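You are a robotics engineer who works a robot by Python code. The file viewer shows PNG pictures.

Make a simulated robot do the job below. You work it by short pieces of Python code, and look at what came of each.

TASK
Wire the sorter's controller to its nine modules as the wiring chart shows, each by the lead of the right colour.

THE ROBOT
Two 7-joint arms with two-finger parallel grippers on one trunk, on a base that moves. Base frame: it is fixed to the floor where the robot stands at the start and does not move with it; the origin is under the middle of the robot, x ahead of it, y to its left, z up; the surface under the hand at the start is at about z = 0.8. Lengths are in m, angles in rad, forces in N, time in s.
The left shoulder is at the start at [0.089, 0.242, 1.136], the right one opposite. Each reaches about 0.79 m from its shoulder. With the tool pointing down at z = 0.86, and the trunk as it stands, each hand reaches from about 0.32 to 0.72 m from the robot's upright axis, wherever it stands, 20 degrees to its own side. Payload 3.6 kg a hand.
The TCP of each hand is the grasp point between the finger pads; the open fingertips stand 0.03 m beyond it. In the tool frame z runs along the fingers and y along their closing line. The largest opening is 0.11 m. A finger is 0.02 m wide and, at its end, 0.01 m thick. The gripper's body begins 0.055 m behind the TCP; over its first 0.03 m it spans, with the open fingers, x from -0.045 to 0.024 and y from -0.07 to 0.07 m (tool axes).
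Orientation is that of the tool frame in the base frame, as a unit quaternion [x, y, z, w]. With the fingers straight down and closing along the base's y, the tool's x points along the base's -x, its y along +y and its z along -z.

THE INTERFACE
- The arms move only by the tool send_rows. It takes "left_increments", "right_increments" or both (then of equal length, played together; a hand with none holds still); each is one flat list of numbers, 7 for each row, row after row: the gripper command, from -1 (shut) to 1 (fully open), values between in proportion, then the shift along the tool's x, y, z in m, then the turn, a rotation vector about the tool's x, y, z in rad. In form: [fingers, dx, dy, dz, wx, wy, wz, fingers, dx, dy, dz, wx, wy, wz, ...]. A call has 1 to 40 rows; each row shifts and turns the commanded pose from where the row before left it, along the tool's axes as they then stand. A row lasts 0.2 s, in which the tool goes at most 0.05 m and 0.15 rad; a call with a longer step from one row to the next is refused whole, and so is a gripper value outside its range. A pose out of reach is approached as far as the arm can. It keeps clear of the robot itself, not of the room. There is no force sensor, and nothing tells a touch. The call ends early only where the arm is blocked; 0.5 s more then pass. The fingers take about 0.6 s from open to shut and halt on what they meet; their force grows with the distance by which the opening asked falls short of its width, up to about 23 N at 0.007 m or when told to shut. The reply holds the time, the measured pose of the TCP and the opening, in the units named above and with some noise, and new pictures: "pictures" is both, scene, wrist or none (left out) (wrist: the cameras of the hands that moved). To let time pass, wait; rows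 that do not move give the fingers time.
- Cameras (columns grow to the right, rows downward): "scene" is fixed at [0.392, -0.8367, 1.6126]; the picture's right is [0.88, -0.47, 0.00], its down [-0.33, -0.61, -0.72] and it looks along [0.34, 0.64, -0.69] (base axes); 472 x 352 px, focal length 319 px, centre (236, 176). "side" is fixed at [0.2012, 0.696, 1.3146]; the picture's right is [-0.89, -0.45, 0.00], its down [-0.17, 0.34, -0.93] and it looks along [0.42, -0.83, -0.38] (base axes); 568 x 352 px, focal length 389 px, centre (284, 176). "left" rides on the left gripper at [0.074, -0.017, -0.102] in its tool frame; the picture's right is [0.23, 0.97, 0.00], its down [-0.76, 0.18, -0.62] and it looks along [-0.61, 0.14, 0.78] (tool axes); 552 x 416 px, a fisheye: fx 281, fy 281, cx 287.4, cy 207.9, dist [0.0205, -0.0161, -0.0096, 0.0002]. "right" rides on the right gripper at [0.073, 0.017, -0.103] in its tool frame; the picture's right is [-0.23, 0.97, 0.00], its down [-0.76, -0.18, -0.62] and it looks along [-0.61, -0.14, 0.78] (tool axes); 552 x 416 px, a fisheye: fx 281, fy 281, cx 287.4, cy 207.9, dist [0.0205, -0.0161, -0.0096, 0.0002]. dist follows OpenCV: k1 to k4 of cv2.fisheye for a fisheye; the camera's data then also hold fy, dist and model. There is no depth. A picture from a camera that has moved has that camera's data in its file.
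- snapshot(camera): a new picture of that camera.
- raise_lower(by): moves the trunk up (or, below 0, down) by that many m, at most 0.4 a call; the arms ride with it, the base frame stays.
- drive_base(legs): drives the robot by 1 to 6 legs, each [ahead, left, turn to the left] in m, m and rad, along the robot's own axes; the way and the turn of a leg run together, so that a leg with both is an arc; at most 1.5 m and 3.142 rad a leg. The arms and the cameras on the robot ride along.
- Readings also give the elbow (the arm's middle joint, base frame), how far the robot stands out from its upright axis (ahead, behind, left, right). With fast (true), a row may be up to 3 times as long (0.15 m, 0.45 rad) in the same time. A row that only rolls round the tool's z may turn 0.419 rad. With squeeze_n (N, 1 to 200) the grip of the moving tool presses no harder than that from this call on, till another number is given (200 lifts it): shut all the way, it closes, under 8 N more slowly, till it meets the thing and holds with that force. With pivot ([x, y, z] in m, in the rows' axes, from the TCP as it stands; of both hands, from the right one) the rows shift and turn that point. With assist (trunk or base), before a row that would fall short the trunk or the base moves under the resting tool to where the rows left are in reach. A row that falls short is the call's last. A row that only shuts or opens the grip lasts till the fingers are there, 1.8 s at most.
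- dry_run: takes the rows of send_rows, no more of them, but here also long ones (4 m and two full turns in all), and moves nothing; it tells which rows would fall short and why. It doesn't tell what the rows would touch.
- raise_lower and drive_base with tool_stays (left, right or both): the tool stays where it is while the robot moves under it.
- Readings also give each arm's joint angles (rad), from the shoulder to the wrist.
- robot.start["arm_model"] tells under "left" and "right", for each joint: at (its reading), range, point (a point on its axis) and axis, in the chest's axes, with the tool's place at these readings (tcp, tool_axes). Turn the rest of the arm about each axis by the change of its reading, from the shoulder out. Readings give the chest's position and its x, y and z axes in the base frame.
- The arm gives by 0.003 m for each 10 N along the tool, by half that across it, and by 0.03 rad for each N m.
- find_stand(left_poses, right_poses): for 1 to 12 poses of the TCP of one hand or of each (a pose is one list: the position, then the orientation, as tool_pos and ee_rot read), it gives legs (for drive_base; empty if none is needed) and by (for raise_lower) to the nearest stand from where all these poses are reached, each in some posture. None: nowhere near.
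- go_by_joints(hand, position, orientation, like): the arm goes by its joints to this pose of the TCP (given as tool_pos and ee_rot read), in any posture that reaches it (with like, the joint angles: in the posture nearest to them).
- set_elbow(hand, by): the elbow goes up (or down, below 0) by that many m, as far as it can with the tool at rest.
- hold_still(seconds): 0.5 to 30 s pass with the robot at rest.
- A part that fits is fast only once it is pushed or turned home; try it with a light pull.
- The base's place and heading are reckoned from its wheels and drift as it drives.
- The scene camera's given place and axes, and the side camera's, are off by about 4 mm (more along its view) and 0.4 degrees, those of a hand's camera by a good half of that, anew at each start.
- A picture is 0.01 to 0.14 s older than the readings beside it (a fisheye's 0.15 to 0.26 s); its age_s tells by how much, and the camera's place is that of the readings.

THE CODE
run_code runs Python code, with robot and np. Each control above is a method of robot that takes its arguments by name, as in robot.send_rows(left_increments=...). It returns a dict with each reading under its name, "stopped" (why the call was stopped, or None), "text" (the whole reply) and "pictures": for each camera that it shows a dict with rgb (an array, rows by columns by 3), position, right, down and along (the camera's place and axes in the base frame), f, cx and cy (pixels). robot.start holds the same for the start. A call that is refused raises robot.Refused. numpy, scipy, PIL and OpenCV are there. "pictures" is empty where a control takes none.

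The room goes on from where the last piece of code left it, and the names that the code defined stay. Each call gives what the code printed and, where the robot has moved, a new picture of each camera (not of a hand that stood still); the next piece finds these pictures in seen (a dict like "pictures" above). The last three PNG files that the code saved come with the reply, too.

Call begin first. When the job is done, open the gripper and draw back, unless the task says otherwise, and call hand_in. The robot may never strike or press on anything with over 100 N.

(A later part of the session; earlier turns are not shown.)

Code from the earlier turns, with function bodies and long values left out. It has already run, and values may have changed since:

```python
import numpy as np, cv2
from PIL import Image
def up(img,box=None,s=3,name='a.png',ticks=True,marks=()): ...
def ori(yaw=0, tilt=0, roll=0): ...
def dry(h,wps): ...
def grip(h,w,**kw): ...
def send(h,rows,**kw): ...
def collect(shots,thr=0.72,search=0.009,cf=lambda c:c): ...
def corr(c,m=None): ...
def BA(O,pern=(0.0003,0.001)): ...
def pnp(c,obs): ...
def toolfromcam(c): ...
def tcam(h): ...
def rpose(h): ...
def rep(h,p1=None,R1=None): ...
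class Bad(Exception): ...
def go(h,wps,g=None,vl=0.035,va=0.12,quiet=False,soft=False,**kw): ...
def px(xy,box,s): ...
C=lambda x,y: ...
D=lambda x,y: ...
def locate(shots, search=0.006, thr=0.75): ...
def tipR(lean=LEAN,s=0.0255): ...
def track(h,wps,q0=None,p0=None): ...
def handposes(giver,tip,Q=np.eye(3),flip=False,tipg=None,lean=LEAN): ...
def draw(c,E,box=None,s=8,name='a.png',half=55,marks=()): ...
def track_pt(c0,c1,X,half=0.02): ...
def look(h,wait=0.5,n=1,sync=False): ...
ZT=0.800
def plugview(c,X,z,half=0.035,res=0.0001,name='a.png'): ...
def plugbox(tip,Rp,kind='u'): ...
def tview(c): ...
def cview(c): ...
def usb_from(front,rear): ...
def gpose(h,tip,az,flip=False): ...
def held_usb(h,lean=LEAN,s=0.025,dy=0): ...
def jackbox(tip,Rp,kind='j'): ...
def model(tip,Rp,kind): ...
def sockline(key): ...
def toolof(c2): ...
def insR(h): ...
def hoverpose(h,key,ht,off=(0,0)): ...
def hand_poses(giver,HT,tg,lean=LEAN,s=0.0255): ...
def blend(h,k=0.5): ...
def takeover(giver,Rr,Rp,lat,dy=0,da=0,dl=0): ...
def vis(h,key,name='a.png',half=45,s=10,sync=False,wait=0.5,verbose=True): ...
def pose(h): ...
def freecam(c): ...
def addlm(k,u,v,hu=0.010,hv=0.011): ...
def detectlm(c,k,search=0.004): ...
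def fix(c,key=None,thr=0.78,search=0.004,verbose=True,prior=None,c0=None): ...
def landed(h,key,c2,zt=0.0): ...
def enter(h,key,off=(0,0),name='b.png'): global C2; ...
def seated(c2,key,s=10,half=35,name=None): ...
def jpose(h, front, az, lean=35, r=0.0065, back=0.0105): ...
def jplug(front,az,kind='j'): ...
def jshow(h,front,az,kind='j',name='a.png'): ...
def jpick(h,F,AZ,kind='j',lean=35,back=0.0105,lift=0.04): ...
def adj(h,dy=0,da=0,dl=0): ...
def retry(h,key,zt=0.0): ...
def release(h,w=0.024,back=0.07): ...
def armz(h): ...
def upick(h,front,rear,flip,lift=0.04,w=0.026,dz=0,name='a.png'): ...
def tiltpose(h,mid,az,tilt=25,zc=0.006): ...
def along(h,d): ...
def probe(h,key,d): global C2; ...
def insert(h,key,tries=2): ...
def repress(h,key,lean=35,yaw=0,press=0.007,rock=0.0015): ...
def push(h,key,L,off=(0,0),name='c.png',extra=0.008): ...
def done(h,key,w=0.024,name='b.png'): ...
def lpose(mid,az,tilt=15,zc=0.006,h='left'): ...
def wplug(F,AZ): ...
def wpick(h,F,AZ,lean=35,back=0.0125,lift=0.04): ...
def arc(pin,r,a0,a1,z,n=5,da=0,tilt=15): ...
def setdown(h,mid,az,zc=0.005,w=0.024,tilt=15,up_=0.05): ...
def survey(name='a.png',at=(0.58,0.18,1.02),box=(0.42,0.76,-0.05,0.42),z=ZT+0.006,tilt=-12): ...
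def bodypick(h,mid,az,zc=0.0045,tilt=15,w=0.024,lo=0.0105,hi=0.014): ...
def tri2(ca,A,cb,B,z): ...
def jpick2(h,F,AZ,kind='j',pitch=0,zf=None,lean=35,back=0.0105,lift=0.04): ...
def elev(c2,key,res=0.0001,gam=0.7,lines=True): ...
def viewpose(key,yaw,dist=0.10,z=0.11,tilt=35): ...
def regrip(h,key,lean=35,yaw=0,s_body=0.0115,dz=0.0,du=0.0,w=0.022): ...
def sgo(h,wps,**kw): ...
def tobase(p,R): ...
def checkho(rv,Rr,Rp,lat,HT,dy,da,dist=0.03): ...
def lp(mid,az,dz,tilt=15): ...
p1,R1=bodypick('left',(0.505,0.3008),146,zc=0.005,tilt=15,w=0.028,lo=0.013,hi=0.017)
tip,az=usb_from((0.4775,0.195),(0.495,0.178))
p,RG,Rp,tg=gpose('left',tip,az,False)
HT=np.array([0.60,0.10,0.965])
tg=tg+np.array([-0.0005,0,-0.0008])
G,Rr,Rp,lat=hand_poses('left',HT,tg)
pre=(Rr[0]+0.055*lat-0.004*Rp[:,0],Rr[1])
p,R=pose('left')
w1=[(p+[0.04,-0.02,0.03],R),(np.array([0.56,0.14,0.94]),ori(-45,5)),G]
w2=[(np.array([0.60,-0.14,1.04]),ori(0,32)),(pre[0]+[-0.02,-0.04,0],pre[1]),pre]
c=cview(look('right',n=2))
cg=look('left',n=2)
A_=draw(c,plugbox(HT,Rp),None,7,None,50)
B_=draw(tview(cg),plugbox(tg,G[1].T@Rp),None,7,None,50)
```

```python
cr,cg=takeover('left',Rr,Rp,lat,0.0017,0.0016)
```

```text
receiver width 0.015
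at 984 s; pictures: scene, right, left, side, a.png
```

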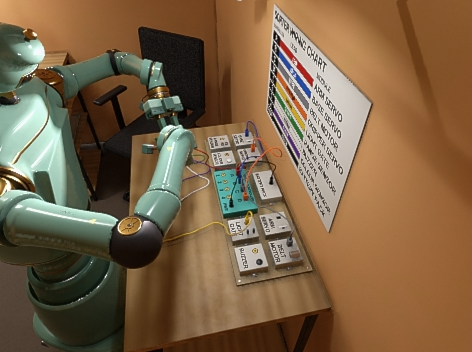

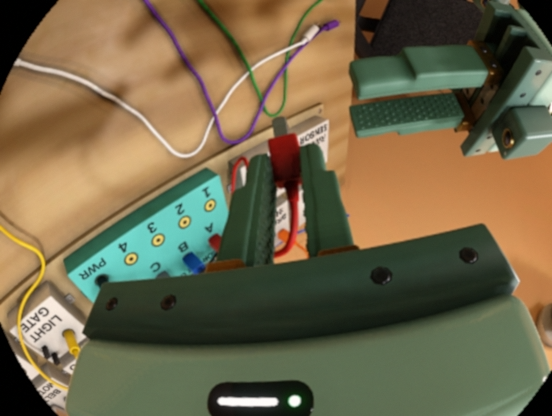

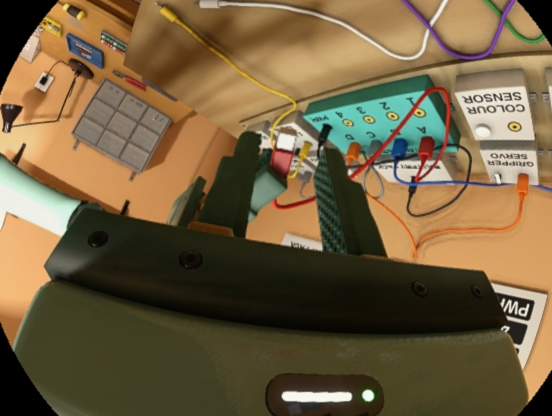

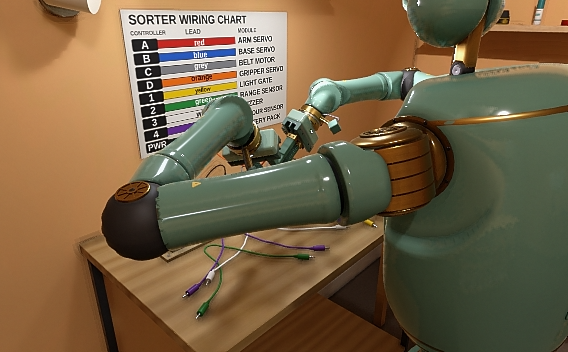

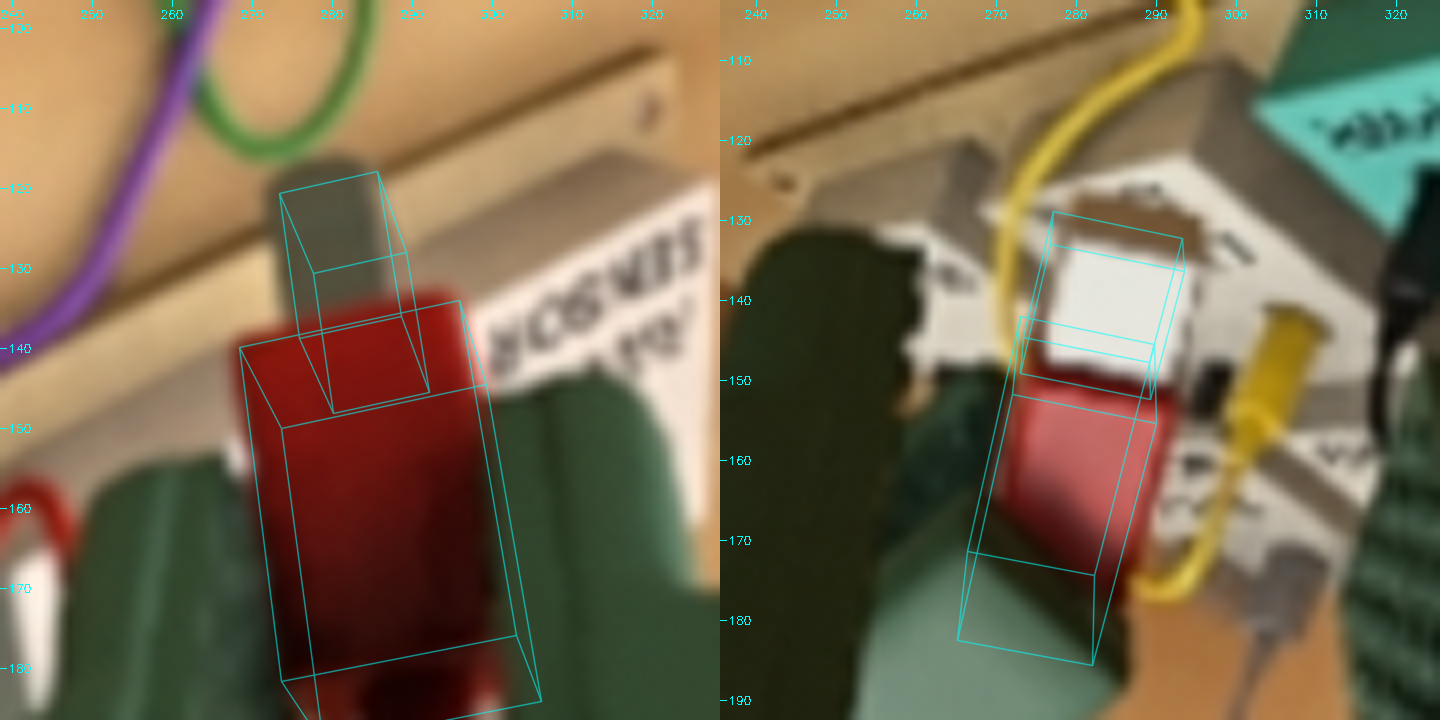

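```python
adj('right',dy=-0.0004,da=0.001); along('right',0.0004)
p,R=pose('left')
sgo('left',[(p+[0,0.06,0.03],R),(np.array([0.58,0.33,1.03]),ori(-20,0))],quiet=True)
w=[(np.array([0.66,0.07,1.06]),ori(5,35)),(np.array([0.75,0.02,1.13]),ori(0,35)),hoverpose('right','arm',0.19,(-0.01,0.02)),hoverpose('right','arm',0.09,(-0.005,0))]
print(dry('right',w+[hoverpose('right','arm',-0.02)])[:300])
sgo('right',w,vl=0.025)
```

```text
every row is in reach
right p=[ 0.8466 -0.1227  0.9776] w=0.0149 q=[ 2.05  0.39 -2.05  1.26 -2.02  1.07 -2.41] err mm=[ 1.5 -0.6 -1.6] deg=[ 0.1 -0.3  0.2]
at 992 s; pictures: scene, right, left, side
```

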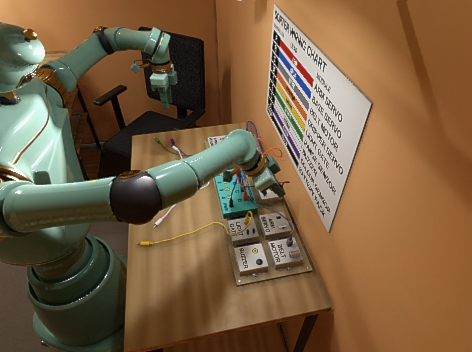

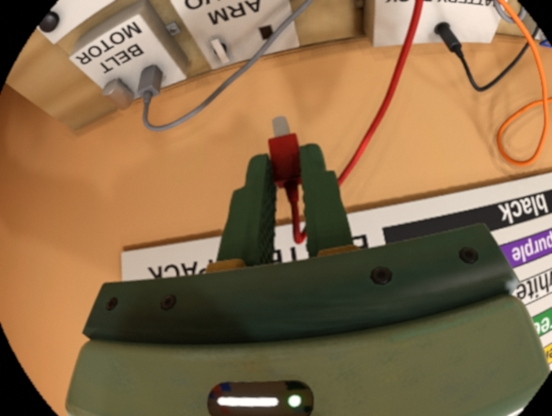

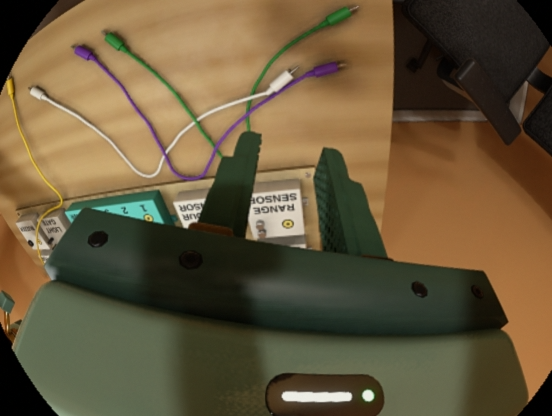

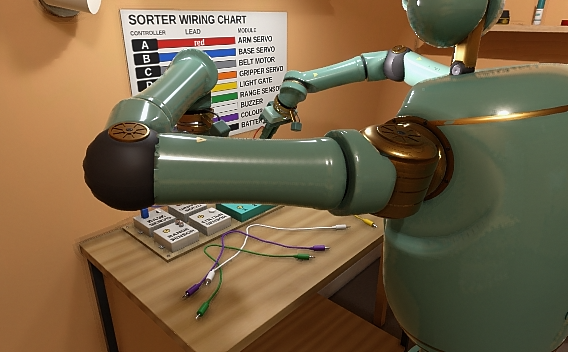

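```python
sgo('right',[hoverpose('right','arm',0.03,(-0.014,-0.004))],vl=0.015)
d,c2=vis('right','arm',half=70,s=7,sync=True)
```

```text
right p=[ 0.8368 -0.1252  0.9198] w=0.0149 q=[ 1.95  0.4  -2.08  1.31 -2.14  0.99 -2.27] err mm=[0.7 1.  0.6] deg=[ 0.1 -0.3  0.2]
  pnp n=6 rms 0.10 rot [-3.  3. -0.] | tip [-12.2  -2.7  29.7] cmd [-14.  -4.  30.] read [-13.   -1.7  29.8] w 0.0149
at 994 s; pictures: scene, right, side, a.png
```

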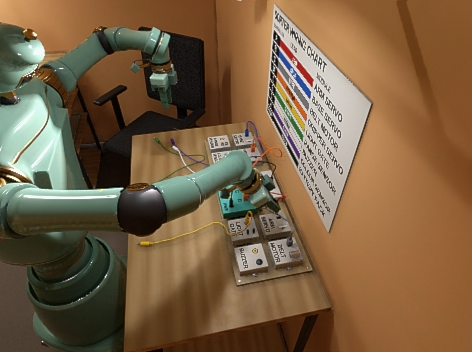

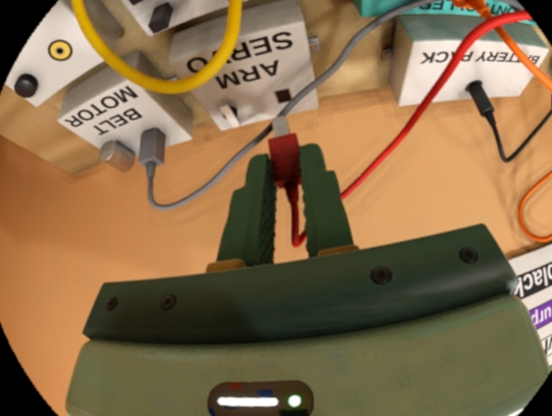

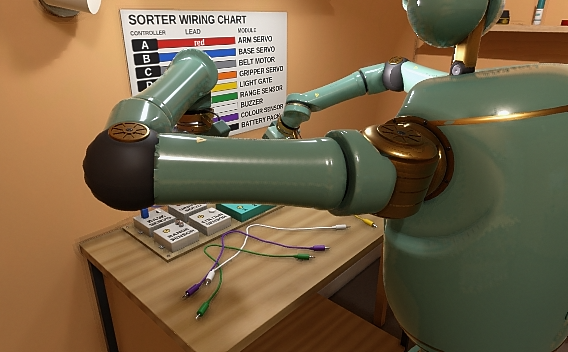

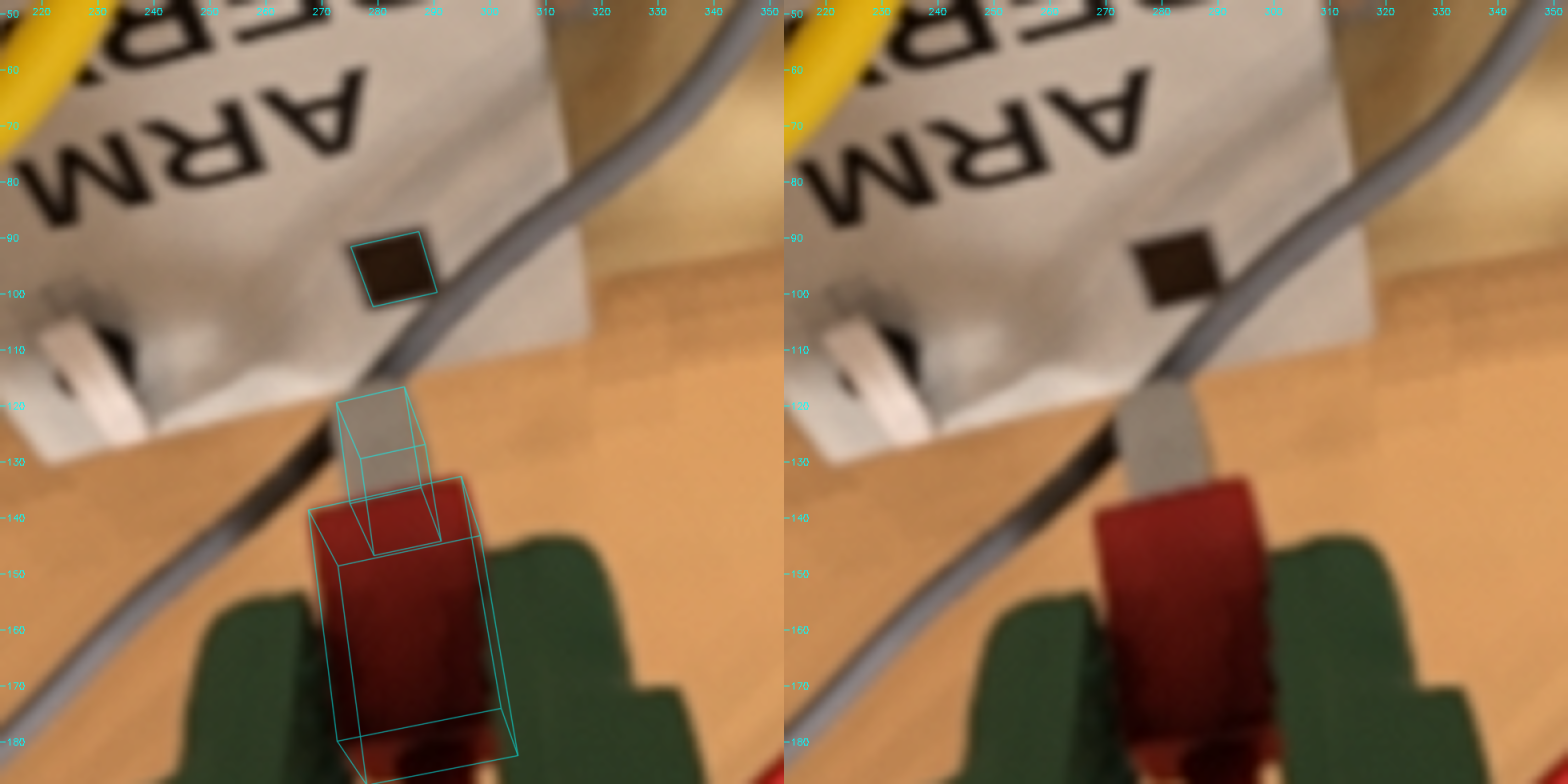

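```python
sgo('right',[hoverpose('right','arm',0.028,(-0.028,-0.008)),hoverpose('right','arm',0.005,(-0.028,-0.008)),hoverpose('right','arm',0.004,(0.005,0.002)),hoverpose('right','arm',0.005,(0,0))],vl=0.008)
d,c2=vis('right','arm',half=60,s=8,sync=True)
```

```text
right p=[ 0.8481 -0.1211  0.8947] w=0.0149 q=[ 1.89  0.35 -2.07  1.2  -2.11  0.95 -2.31] err mm=[-2.   1.   0.5] deg=[0.1 0.3 0.3]
  pnp n=4 rms 0.08 rot [1. 3. 0.] | tip [-1.1  0.1  5.5] cmd [0. 0. 5.] read [-2.   0.3  4.5] w 0.0149
at 997 s; pictures: scene, right, side, a.png
```

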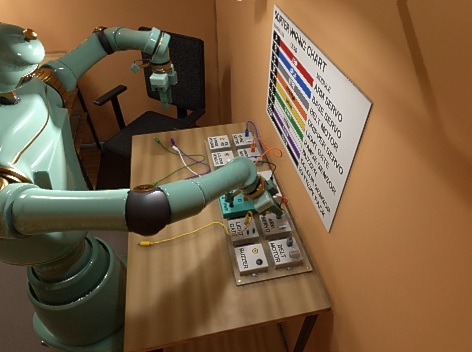

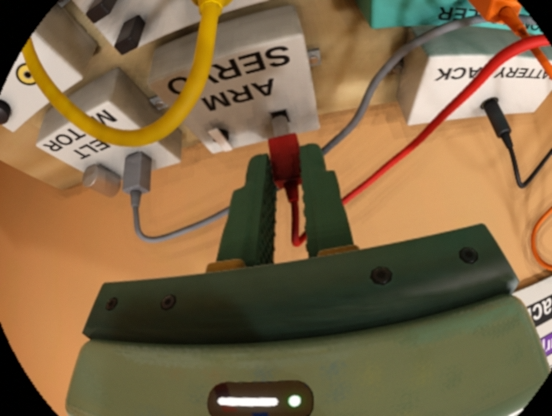

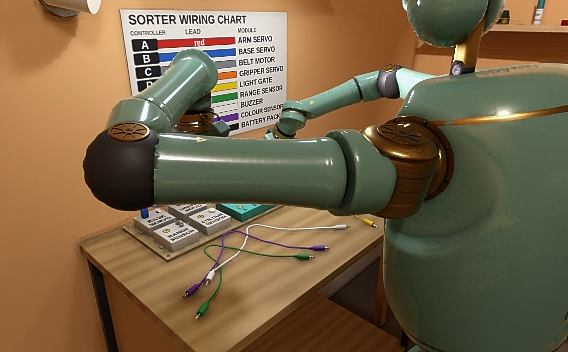

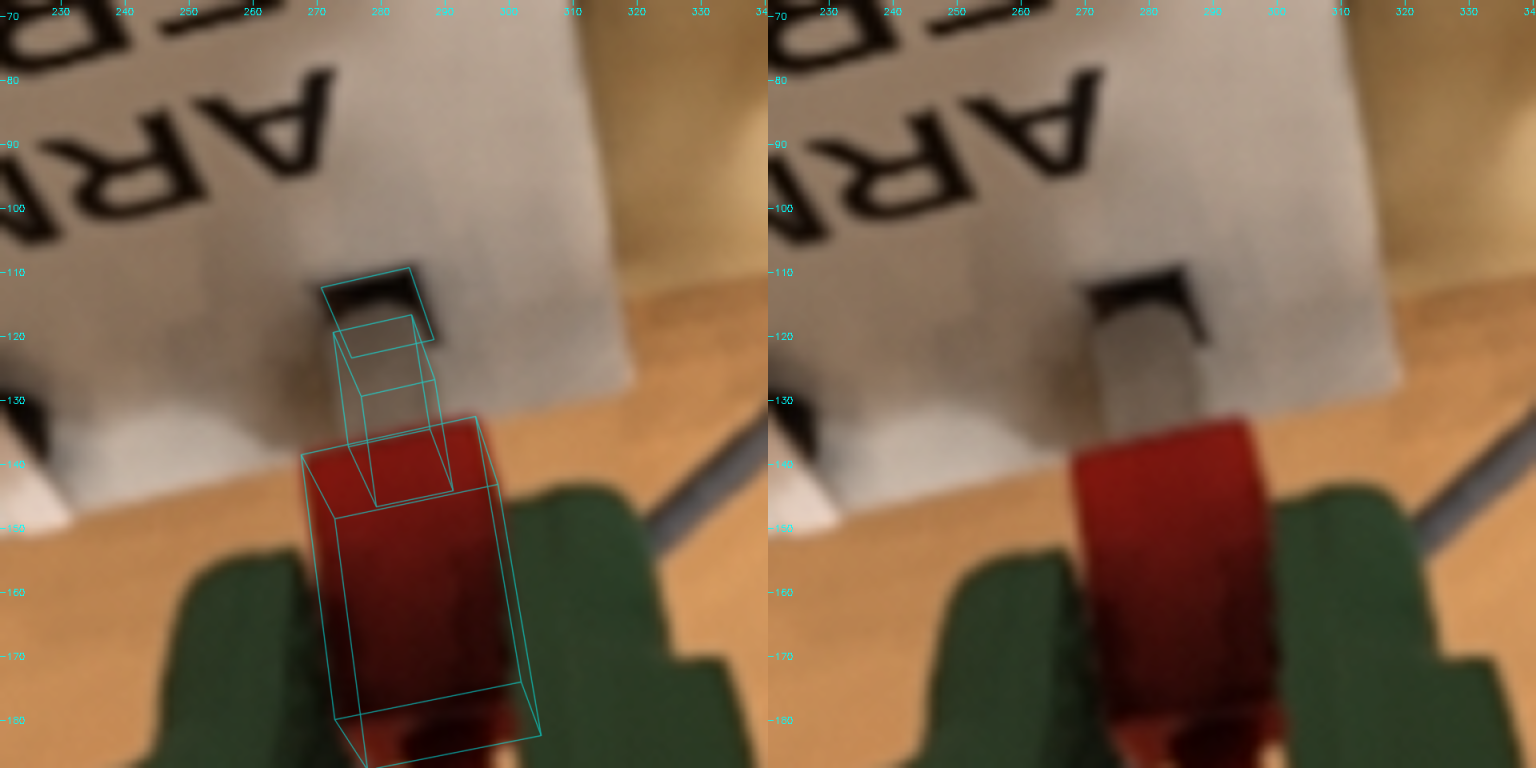

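```python
ok=insert('right','arm'); print(ok)
```

```text
pnp n=4 rms 0.07 rot [1. 3. 0.] | tip [0.  0.1 3.7] cmd [0. 0. 4.] read [ 0.3 -1.2  3.1] w 0.0149
  pnp n=4 rms 0.07 rot [0. 3. 1.] | tip [0.  0.  3.8] cmd [0. 0. 3.] read [ 0.3 -1.2  3.2] w 0.0149
  pnp n=4 rms 0.04 rot [1. 2. 0.] | tip [ 0.1  0.1 -2.7] cmd [ 0.   0.  -4.5] read [-1.1 -0.6 -2.7] w 0.0149
  pnp n=4 rms 0.04 rot [0. 2. 1.] | tip [ 0.1  0.1 -5.1] cmd [ 0.  0. -7.] read [-1.4  0.5 -5.3] w 0.0149
  pnp n=4 rms 0.06 rot [-0.  2.  2.] | tip [ 0.1  0.  -6.1] cmd [ 0.  0. -9.] read [-0.8 -0.2 -7.5] w 0.0149
  pnp n=4 rms 0.04 rot [1. 2. 1.] | tip [ 0.1  0.1 -7.5] cmd [  0.1   0.  -13. ] read [-0.1  0.7 -6.8] w 0.0149
  pnp n=3 rms 0.02 rot [1. 2. 2.] | tip [  0.2   0.  -11.6] cmd [  0.1   0.1 -17. ] read [ -0.9   0.  -11.2] w 0.0149
  pnp n=3 rms 0.05 rot [-0.  3.  2.] | tip [  0.2   0.  -11.9] cmd [  0.1   0.  -20. ] read [ -1.2   0.7 -12.2] w 0.0149
  pnp n=3 rms 0.07 rot [1. 1. 1.] | tip [  0.2  -0.  -11.5] cmd [  0.1   0.  -10.3] read [ -0.9  -0.3 -11.8] w 0.0149
  pnp n=3 rms 0.06 rot [-1.  2.  1.] | tip [  0.1  -0.  -11.9] cmd [  0.1   0.  -19.9] read [ -1.    0.6 -12.9] w 0.0149
pushed to -11.9, light pull -11.5, pressed again -11.9, corrected depth -11.8
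True
at 1012 s; pictures: scene, right, side, b.png, c.png
```

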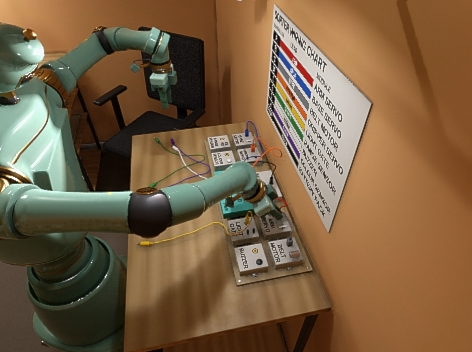

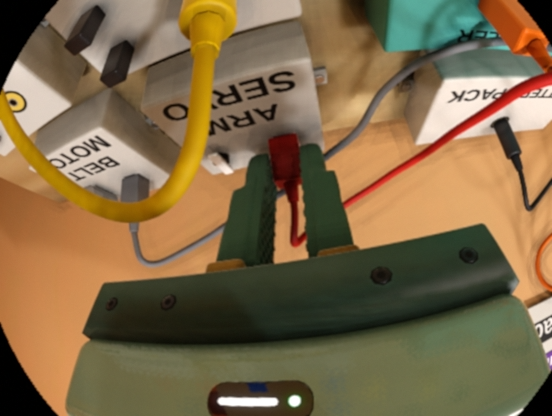

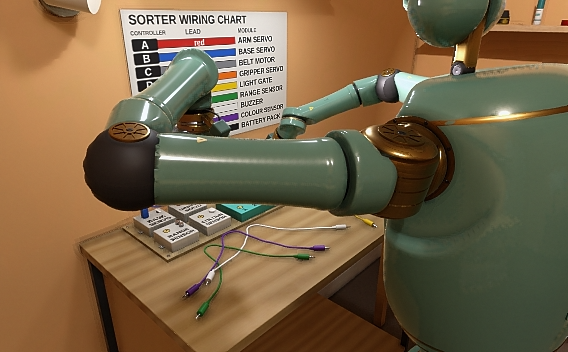

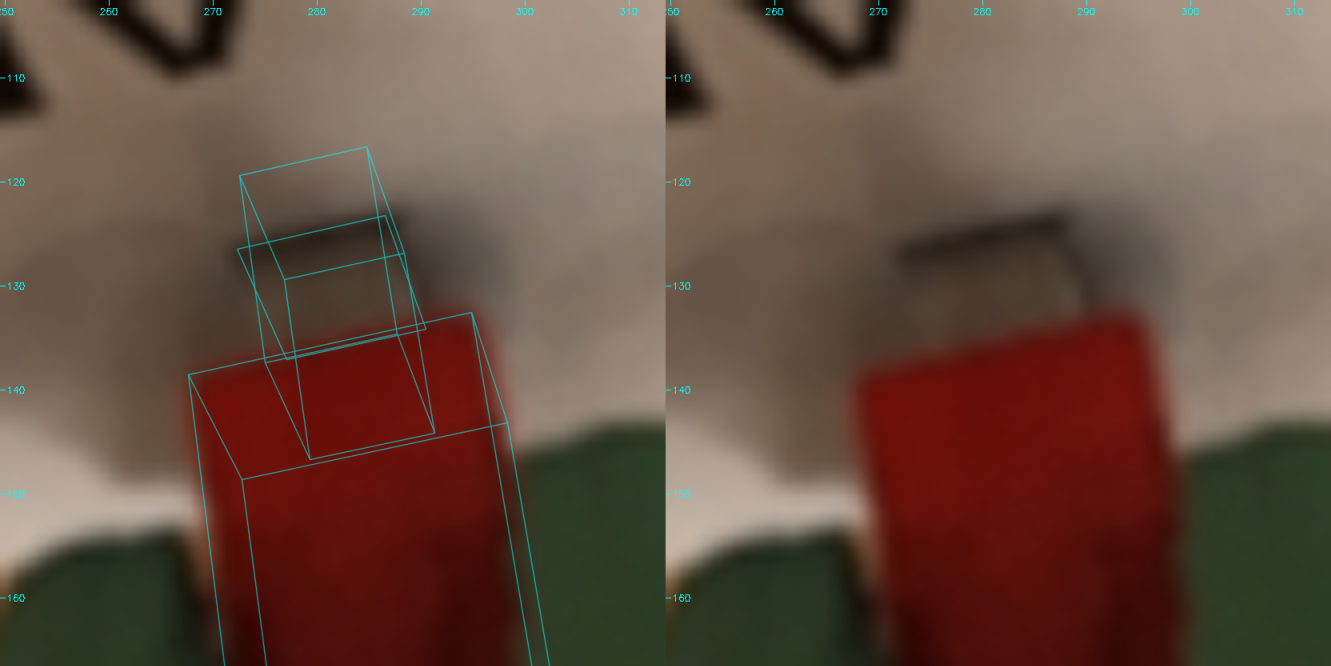

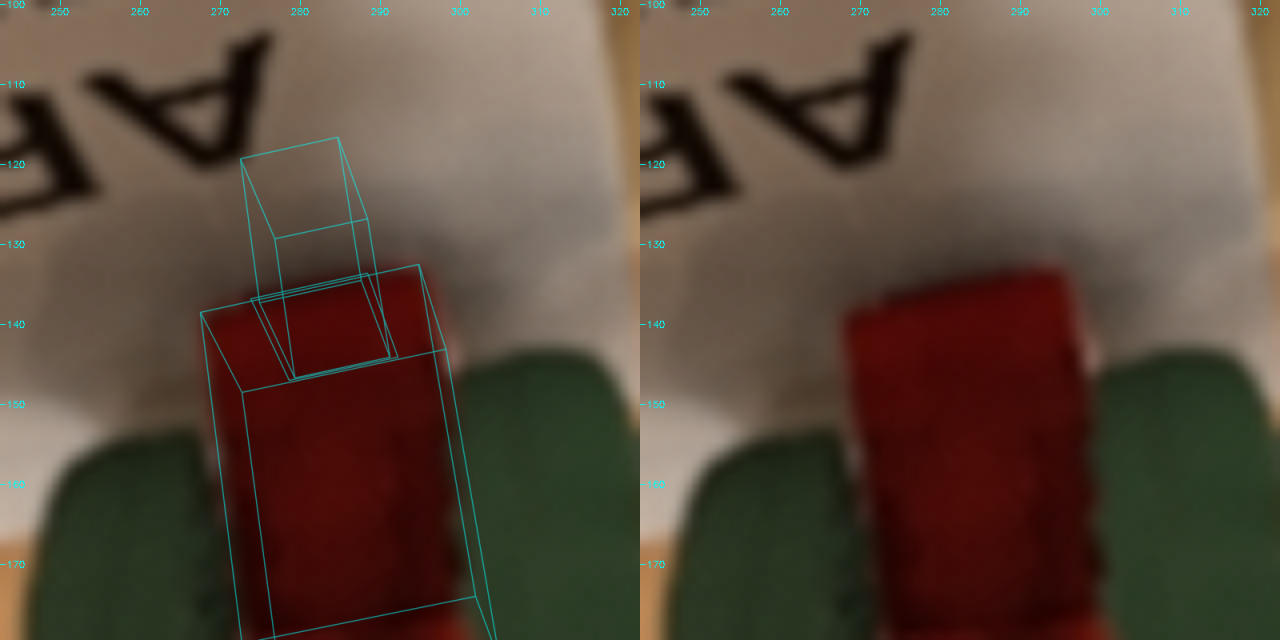

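```python
c2=done('right','arm')
Image.fromarray(np.hstack([elev(c2,k) for k in('arm','belt','battery')])).save('b.png')
p,R=pose('right')
sgo('right',[(p+[-0.02,0,0.06],R),(np.array([0.68,-0.10,1.02]),ori(0,30))],quiet=True)
grip('right',0.11); c=look('right',n=3); c2,ob=fix(c); up(c2,(130,0,552,240),3.5,'a.png')
```

```text
pnp n=9 rms 0.05 rot [-0.  2.  0.] |  pnp n=4 rms 0.03 rot [ 1. -0. -1.] |
at 1018 s; pictures: scene, right, side, b.png, a.png
```

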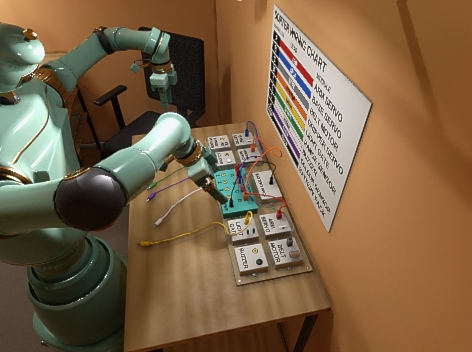

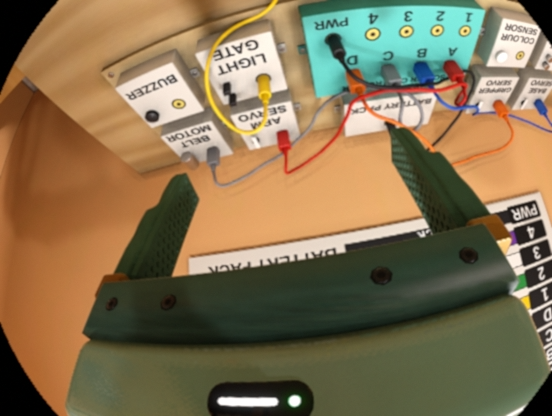

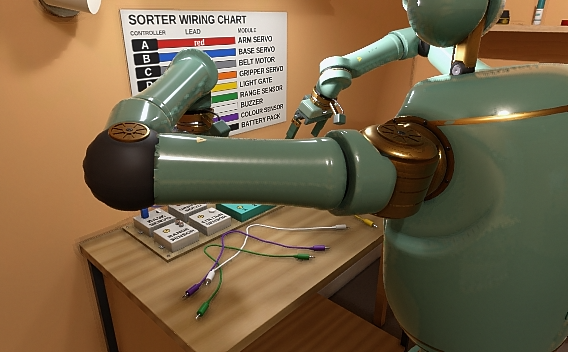

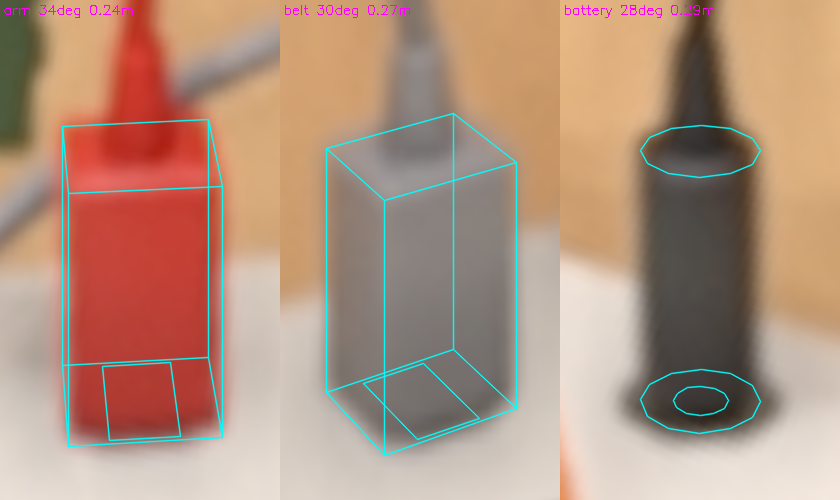

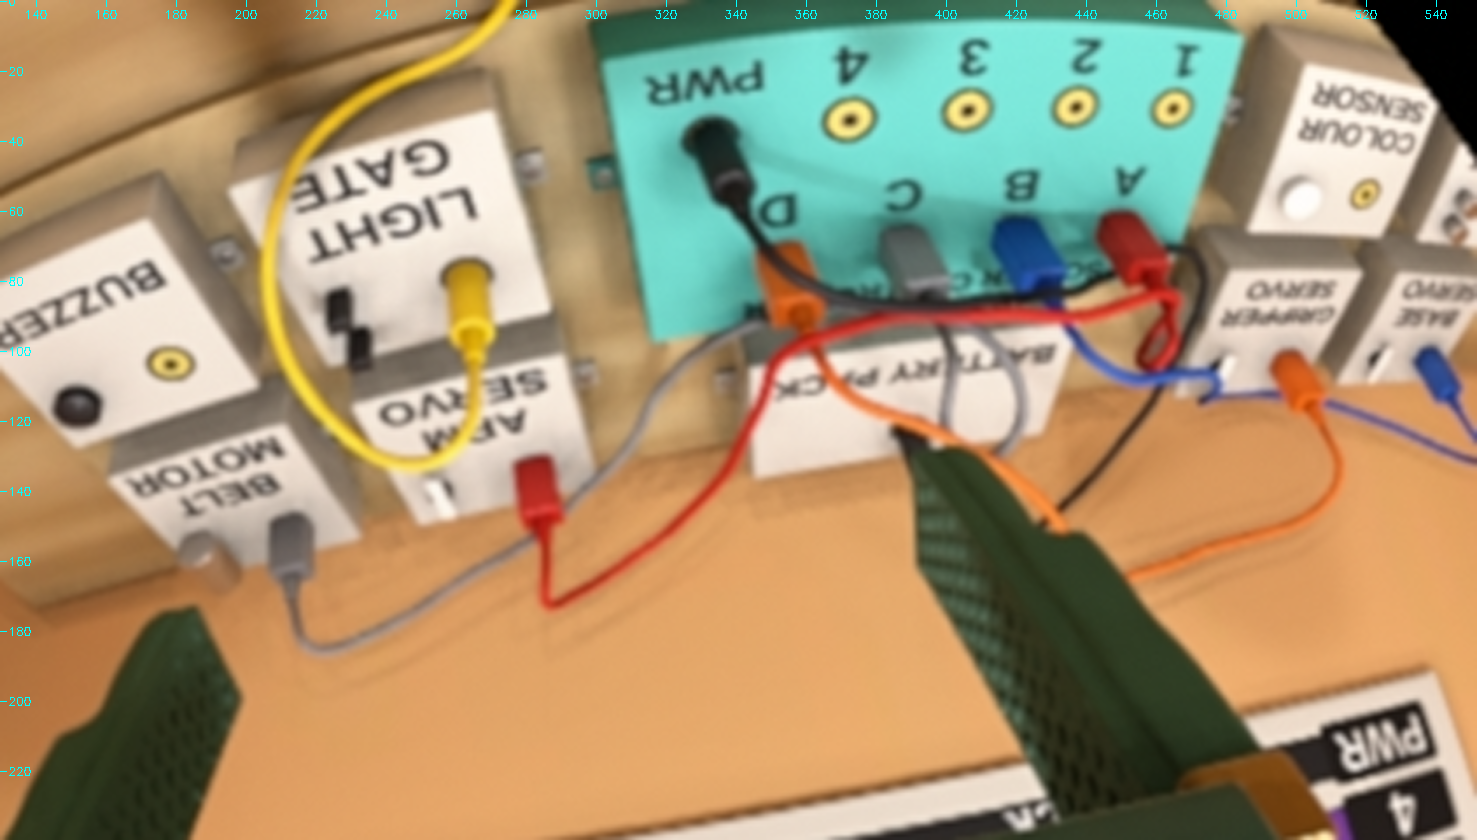

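```python
sgo('right',[(np.array([0.62,-0.22,1.05]),ori(-5,30)),(np.array([0.61,-0.33,1.08]),ori(-25,28))],quiet=True)
F=(0.4745,0.0705); AZ=227
p,R=jpose('left',F,AZ,r=0.00625)
w=[(np.array([0.55,0.17,0.96]),ori(15,-25)),(p+[0,0,0.06],ori(40,-45)),(p+[0,0,0.03],R)]
print(dry('left',w+[(p,R)])[:300])
grip('left',0.034); sgo('left',w); blend('left',0.8); go('left',[w[-1]],quiet=True)
c=jshow('left',F,AZ,'j')
```

```text
every row is in reach
left p=[0.4977 0.0926 0.857 ] w=0.0340 q=[ 1.44  0.68 -1.67  1.8   2.6  -1.28  1.97] err mm=[-0.1 -1.1  0.4] deg=[-0.1  0.2  0.3]
  blend left [ 0.1 -0.6 -0.8] [0.9 2.4 1.3]
at 1026 s; pictures: scene, right, left, side, a.png
```

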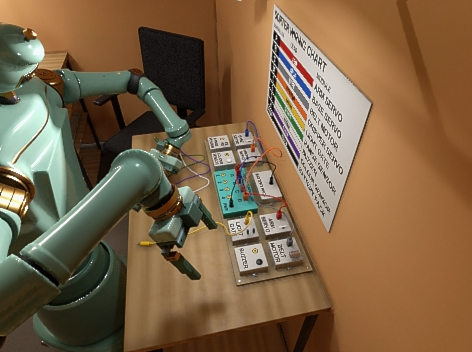

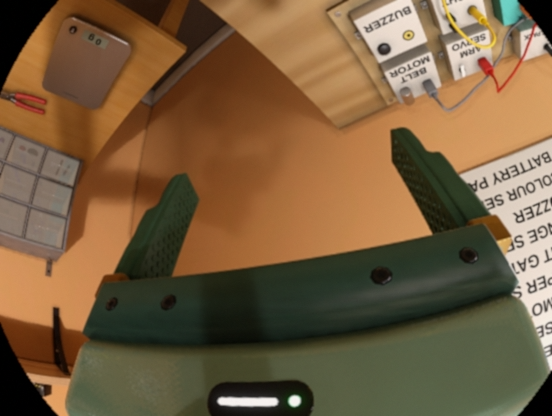

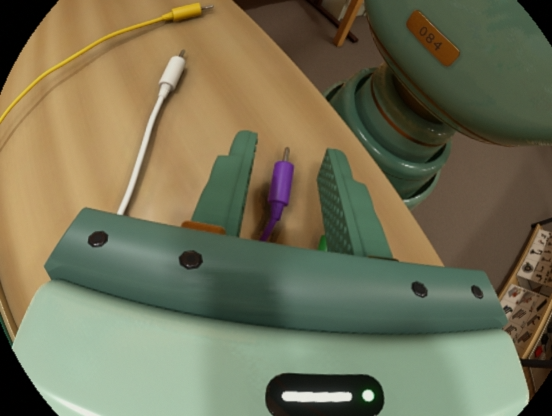

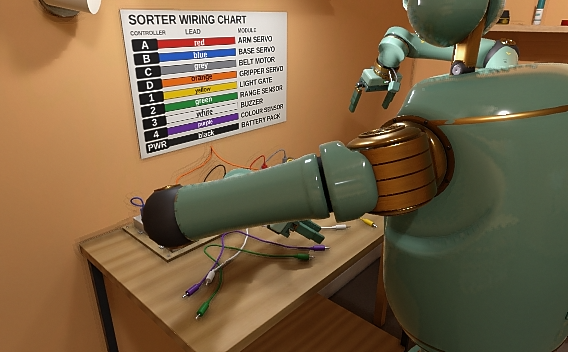

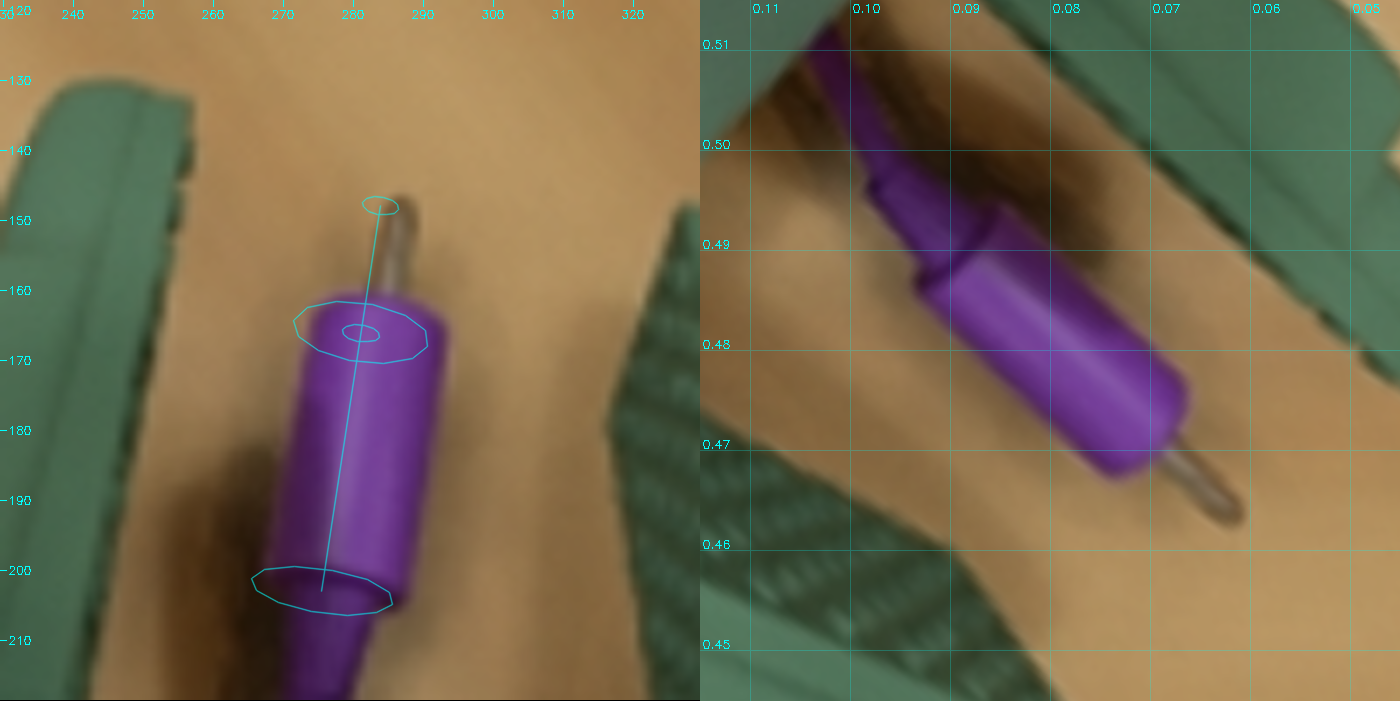

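```python
grip('left',0.026)
c=jpick2('left',(0.4729,0.0712),227,'j')
```

```text
at pick [ 0.1 -0.3  2.1] [-0.2  1.  -0.3]
width 0.0116
[0.0099 0.0012 0.0497] 0.0116
at 1031 s; pictures: scene, left, side, a.png
```

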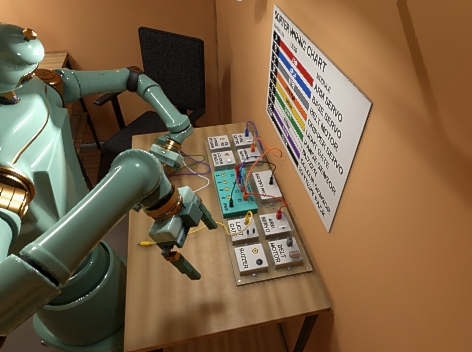

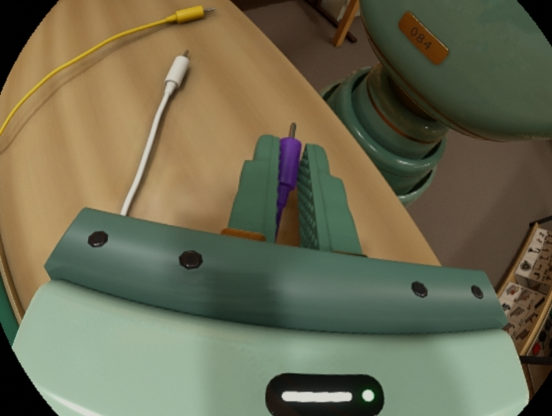

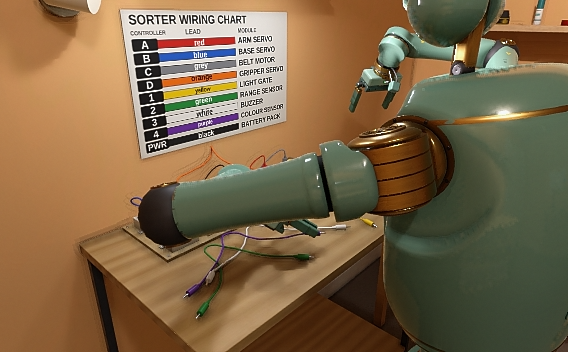

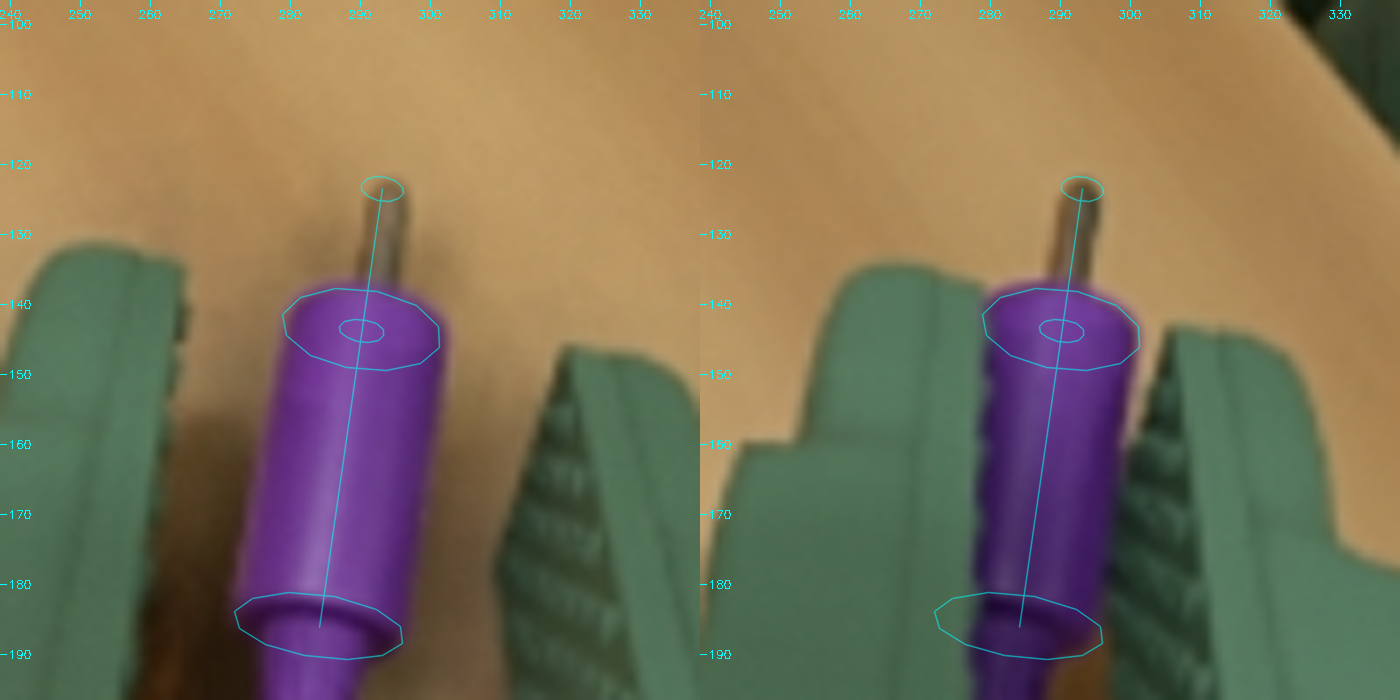

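```python
adj('left',dy=-0.0002); along('left',-0.002)
p,R=pose('left')
w=[(p+[0.02,0.02,0.06],ori(35,-30)),(np.array([0.62,0.16,0.98]),ori(10,15)),hoverpose('left','colour',0.09,(-0.02,0)),hoverpose('left','colour',0.025)]
print(dry('left',w+[hoverpose('left','colour',-0.022)])[:300])
sgo('left',w,vl=0.025)
d,c2=vis('left','colour',half=60,s=8,sync=True)
```

```text
every row is in reach
left p=[0.7527 0.2102 0.91  ] w=0.0116 q=[ 1.7   0.67 -1.68  1.76  1.31 -1.4   1.65] err mm=[1.3 2.4 1.4] deg=[0.2 0.1 0.1]
  pnp n=12 rms 0.09 rot [1. 1. 1.] | tip [ 2.3  2.2 27. ] cmd [ 0.  0. 25.] read [ 0.1  2.4 27.8] w 0.0116
at 1037 s; pictures: scene, left, side, a.png
```

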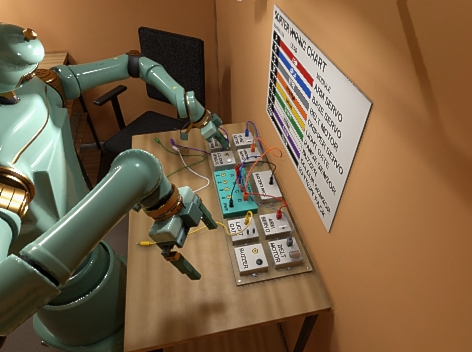

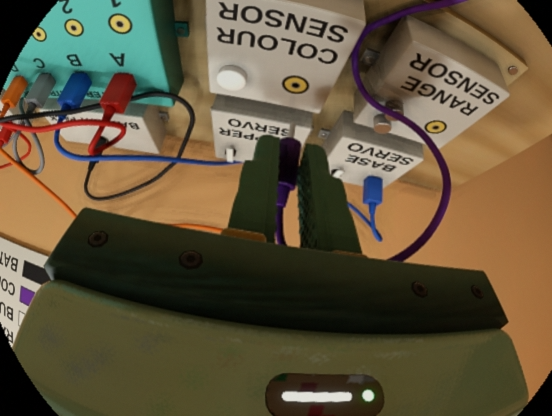

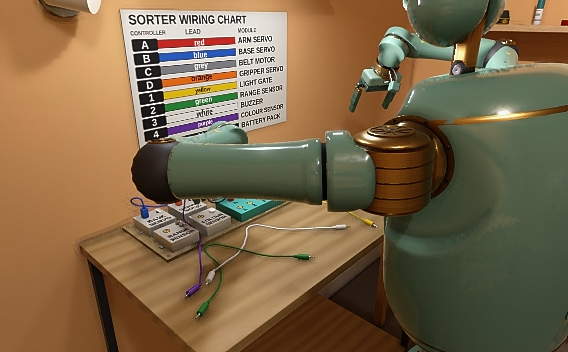

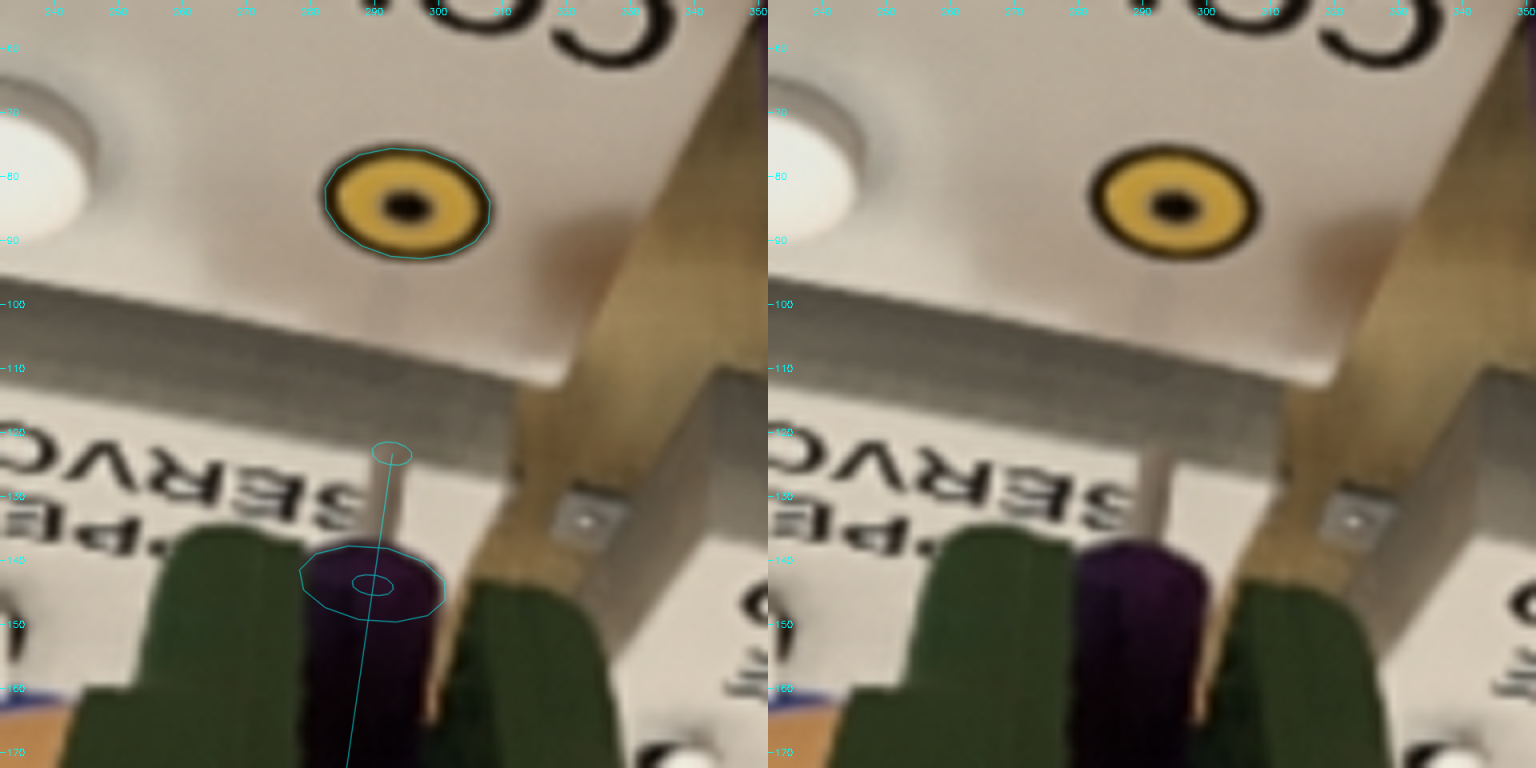

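```python
ok=insert('left','colour'); print(ok)
```

```text
pnp n=11 rms 0.07 rot [0. 1. 1.] | tip [-0.2  0.   3. ] cmd [0. 0. 4.] read [-1.9 -0.1  2.6] w 0.0116
  pnp n=11 rms 0.05 rot [0. 1. 1.] | tip [ 0.1 -1.   2.4] cmd [0. 0. 3.] read [-1.4 -1.2  1.6] w 0.0116
  pnp n=11 rms 0.06 rot [2. 2. 1.] | tip [-0.9  0.  -4.1] cmd [ 0.   0.  -4.5] read [-1.4  0.8 -5.2] w 0.0116
  pnp n=12 rms 0.08 rot [0. 2. 2.] | tip [-0.6  0.  -5.7] cmd [ 0.  0. -9.] read [-1.2 -0.1 -6.2] w 0.0116
  pnp n=12 rms 0.09 rot [-7.  1.  1.] | tip [-0.5  0.  -9.8] cmd [ -0.4   0.  -14.5] read [ -2.1   0.3 -10. ] w 0.0116
  pnp n=12 rms 0.09 rot [-12.   1.  -1.] | tip [ -0.6   0.1 -11.9] cmd [ -0.3   0.  -18.5] read [ -1.7  -0.8 -11.7] w 0.0116
  pnp n=11 rms 0.07 rot [-19.  -1.  -1.] | tip [ -0.5   0.1 -12. ] cmd [ -0.4   0.  -21.5] read [ -1.7  -0.1 -12.4] w 0.0116
  pnp n=11 rms 0.08 rot [4. 1. 1.] | tip [ -0.7   0.2 -11.8] cmd [ -0.4   0.1 -10.4] read [ -2.5   0.4 -11.4] w 0.0116
  pnp n=12 rms 0.08 rot [-11.   1.  -0.] | tip [ -0.4   0.1 -11.9] cmd [ -0.4   0.1 -20. ] read [ -2.2   0.9 -12.4] w 0.0116
pushed to -12.0, light pull -11.8, pressed again -11.9, corrected depth -12.1
False
at 1053 s; pictures: scene, left, side, b.png, c.png
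```

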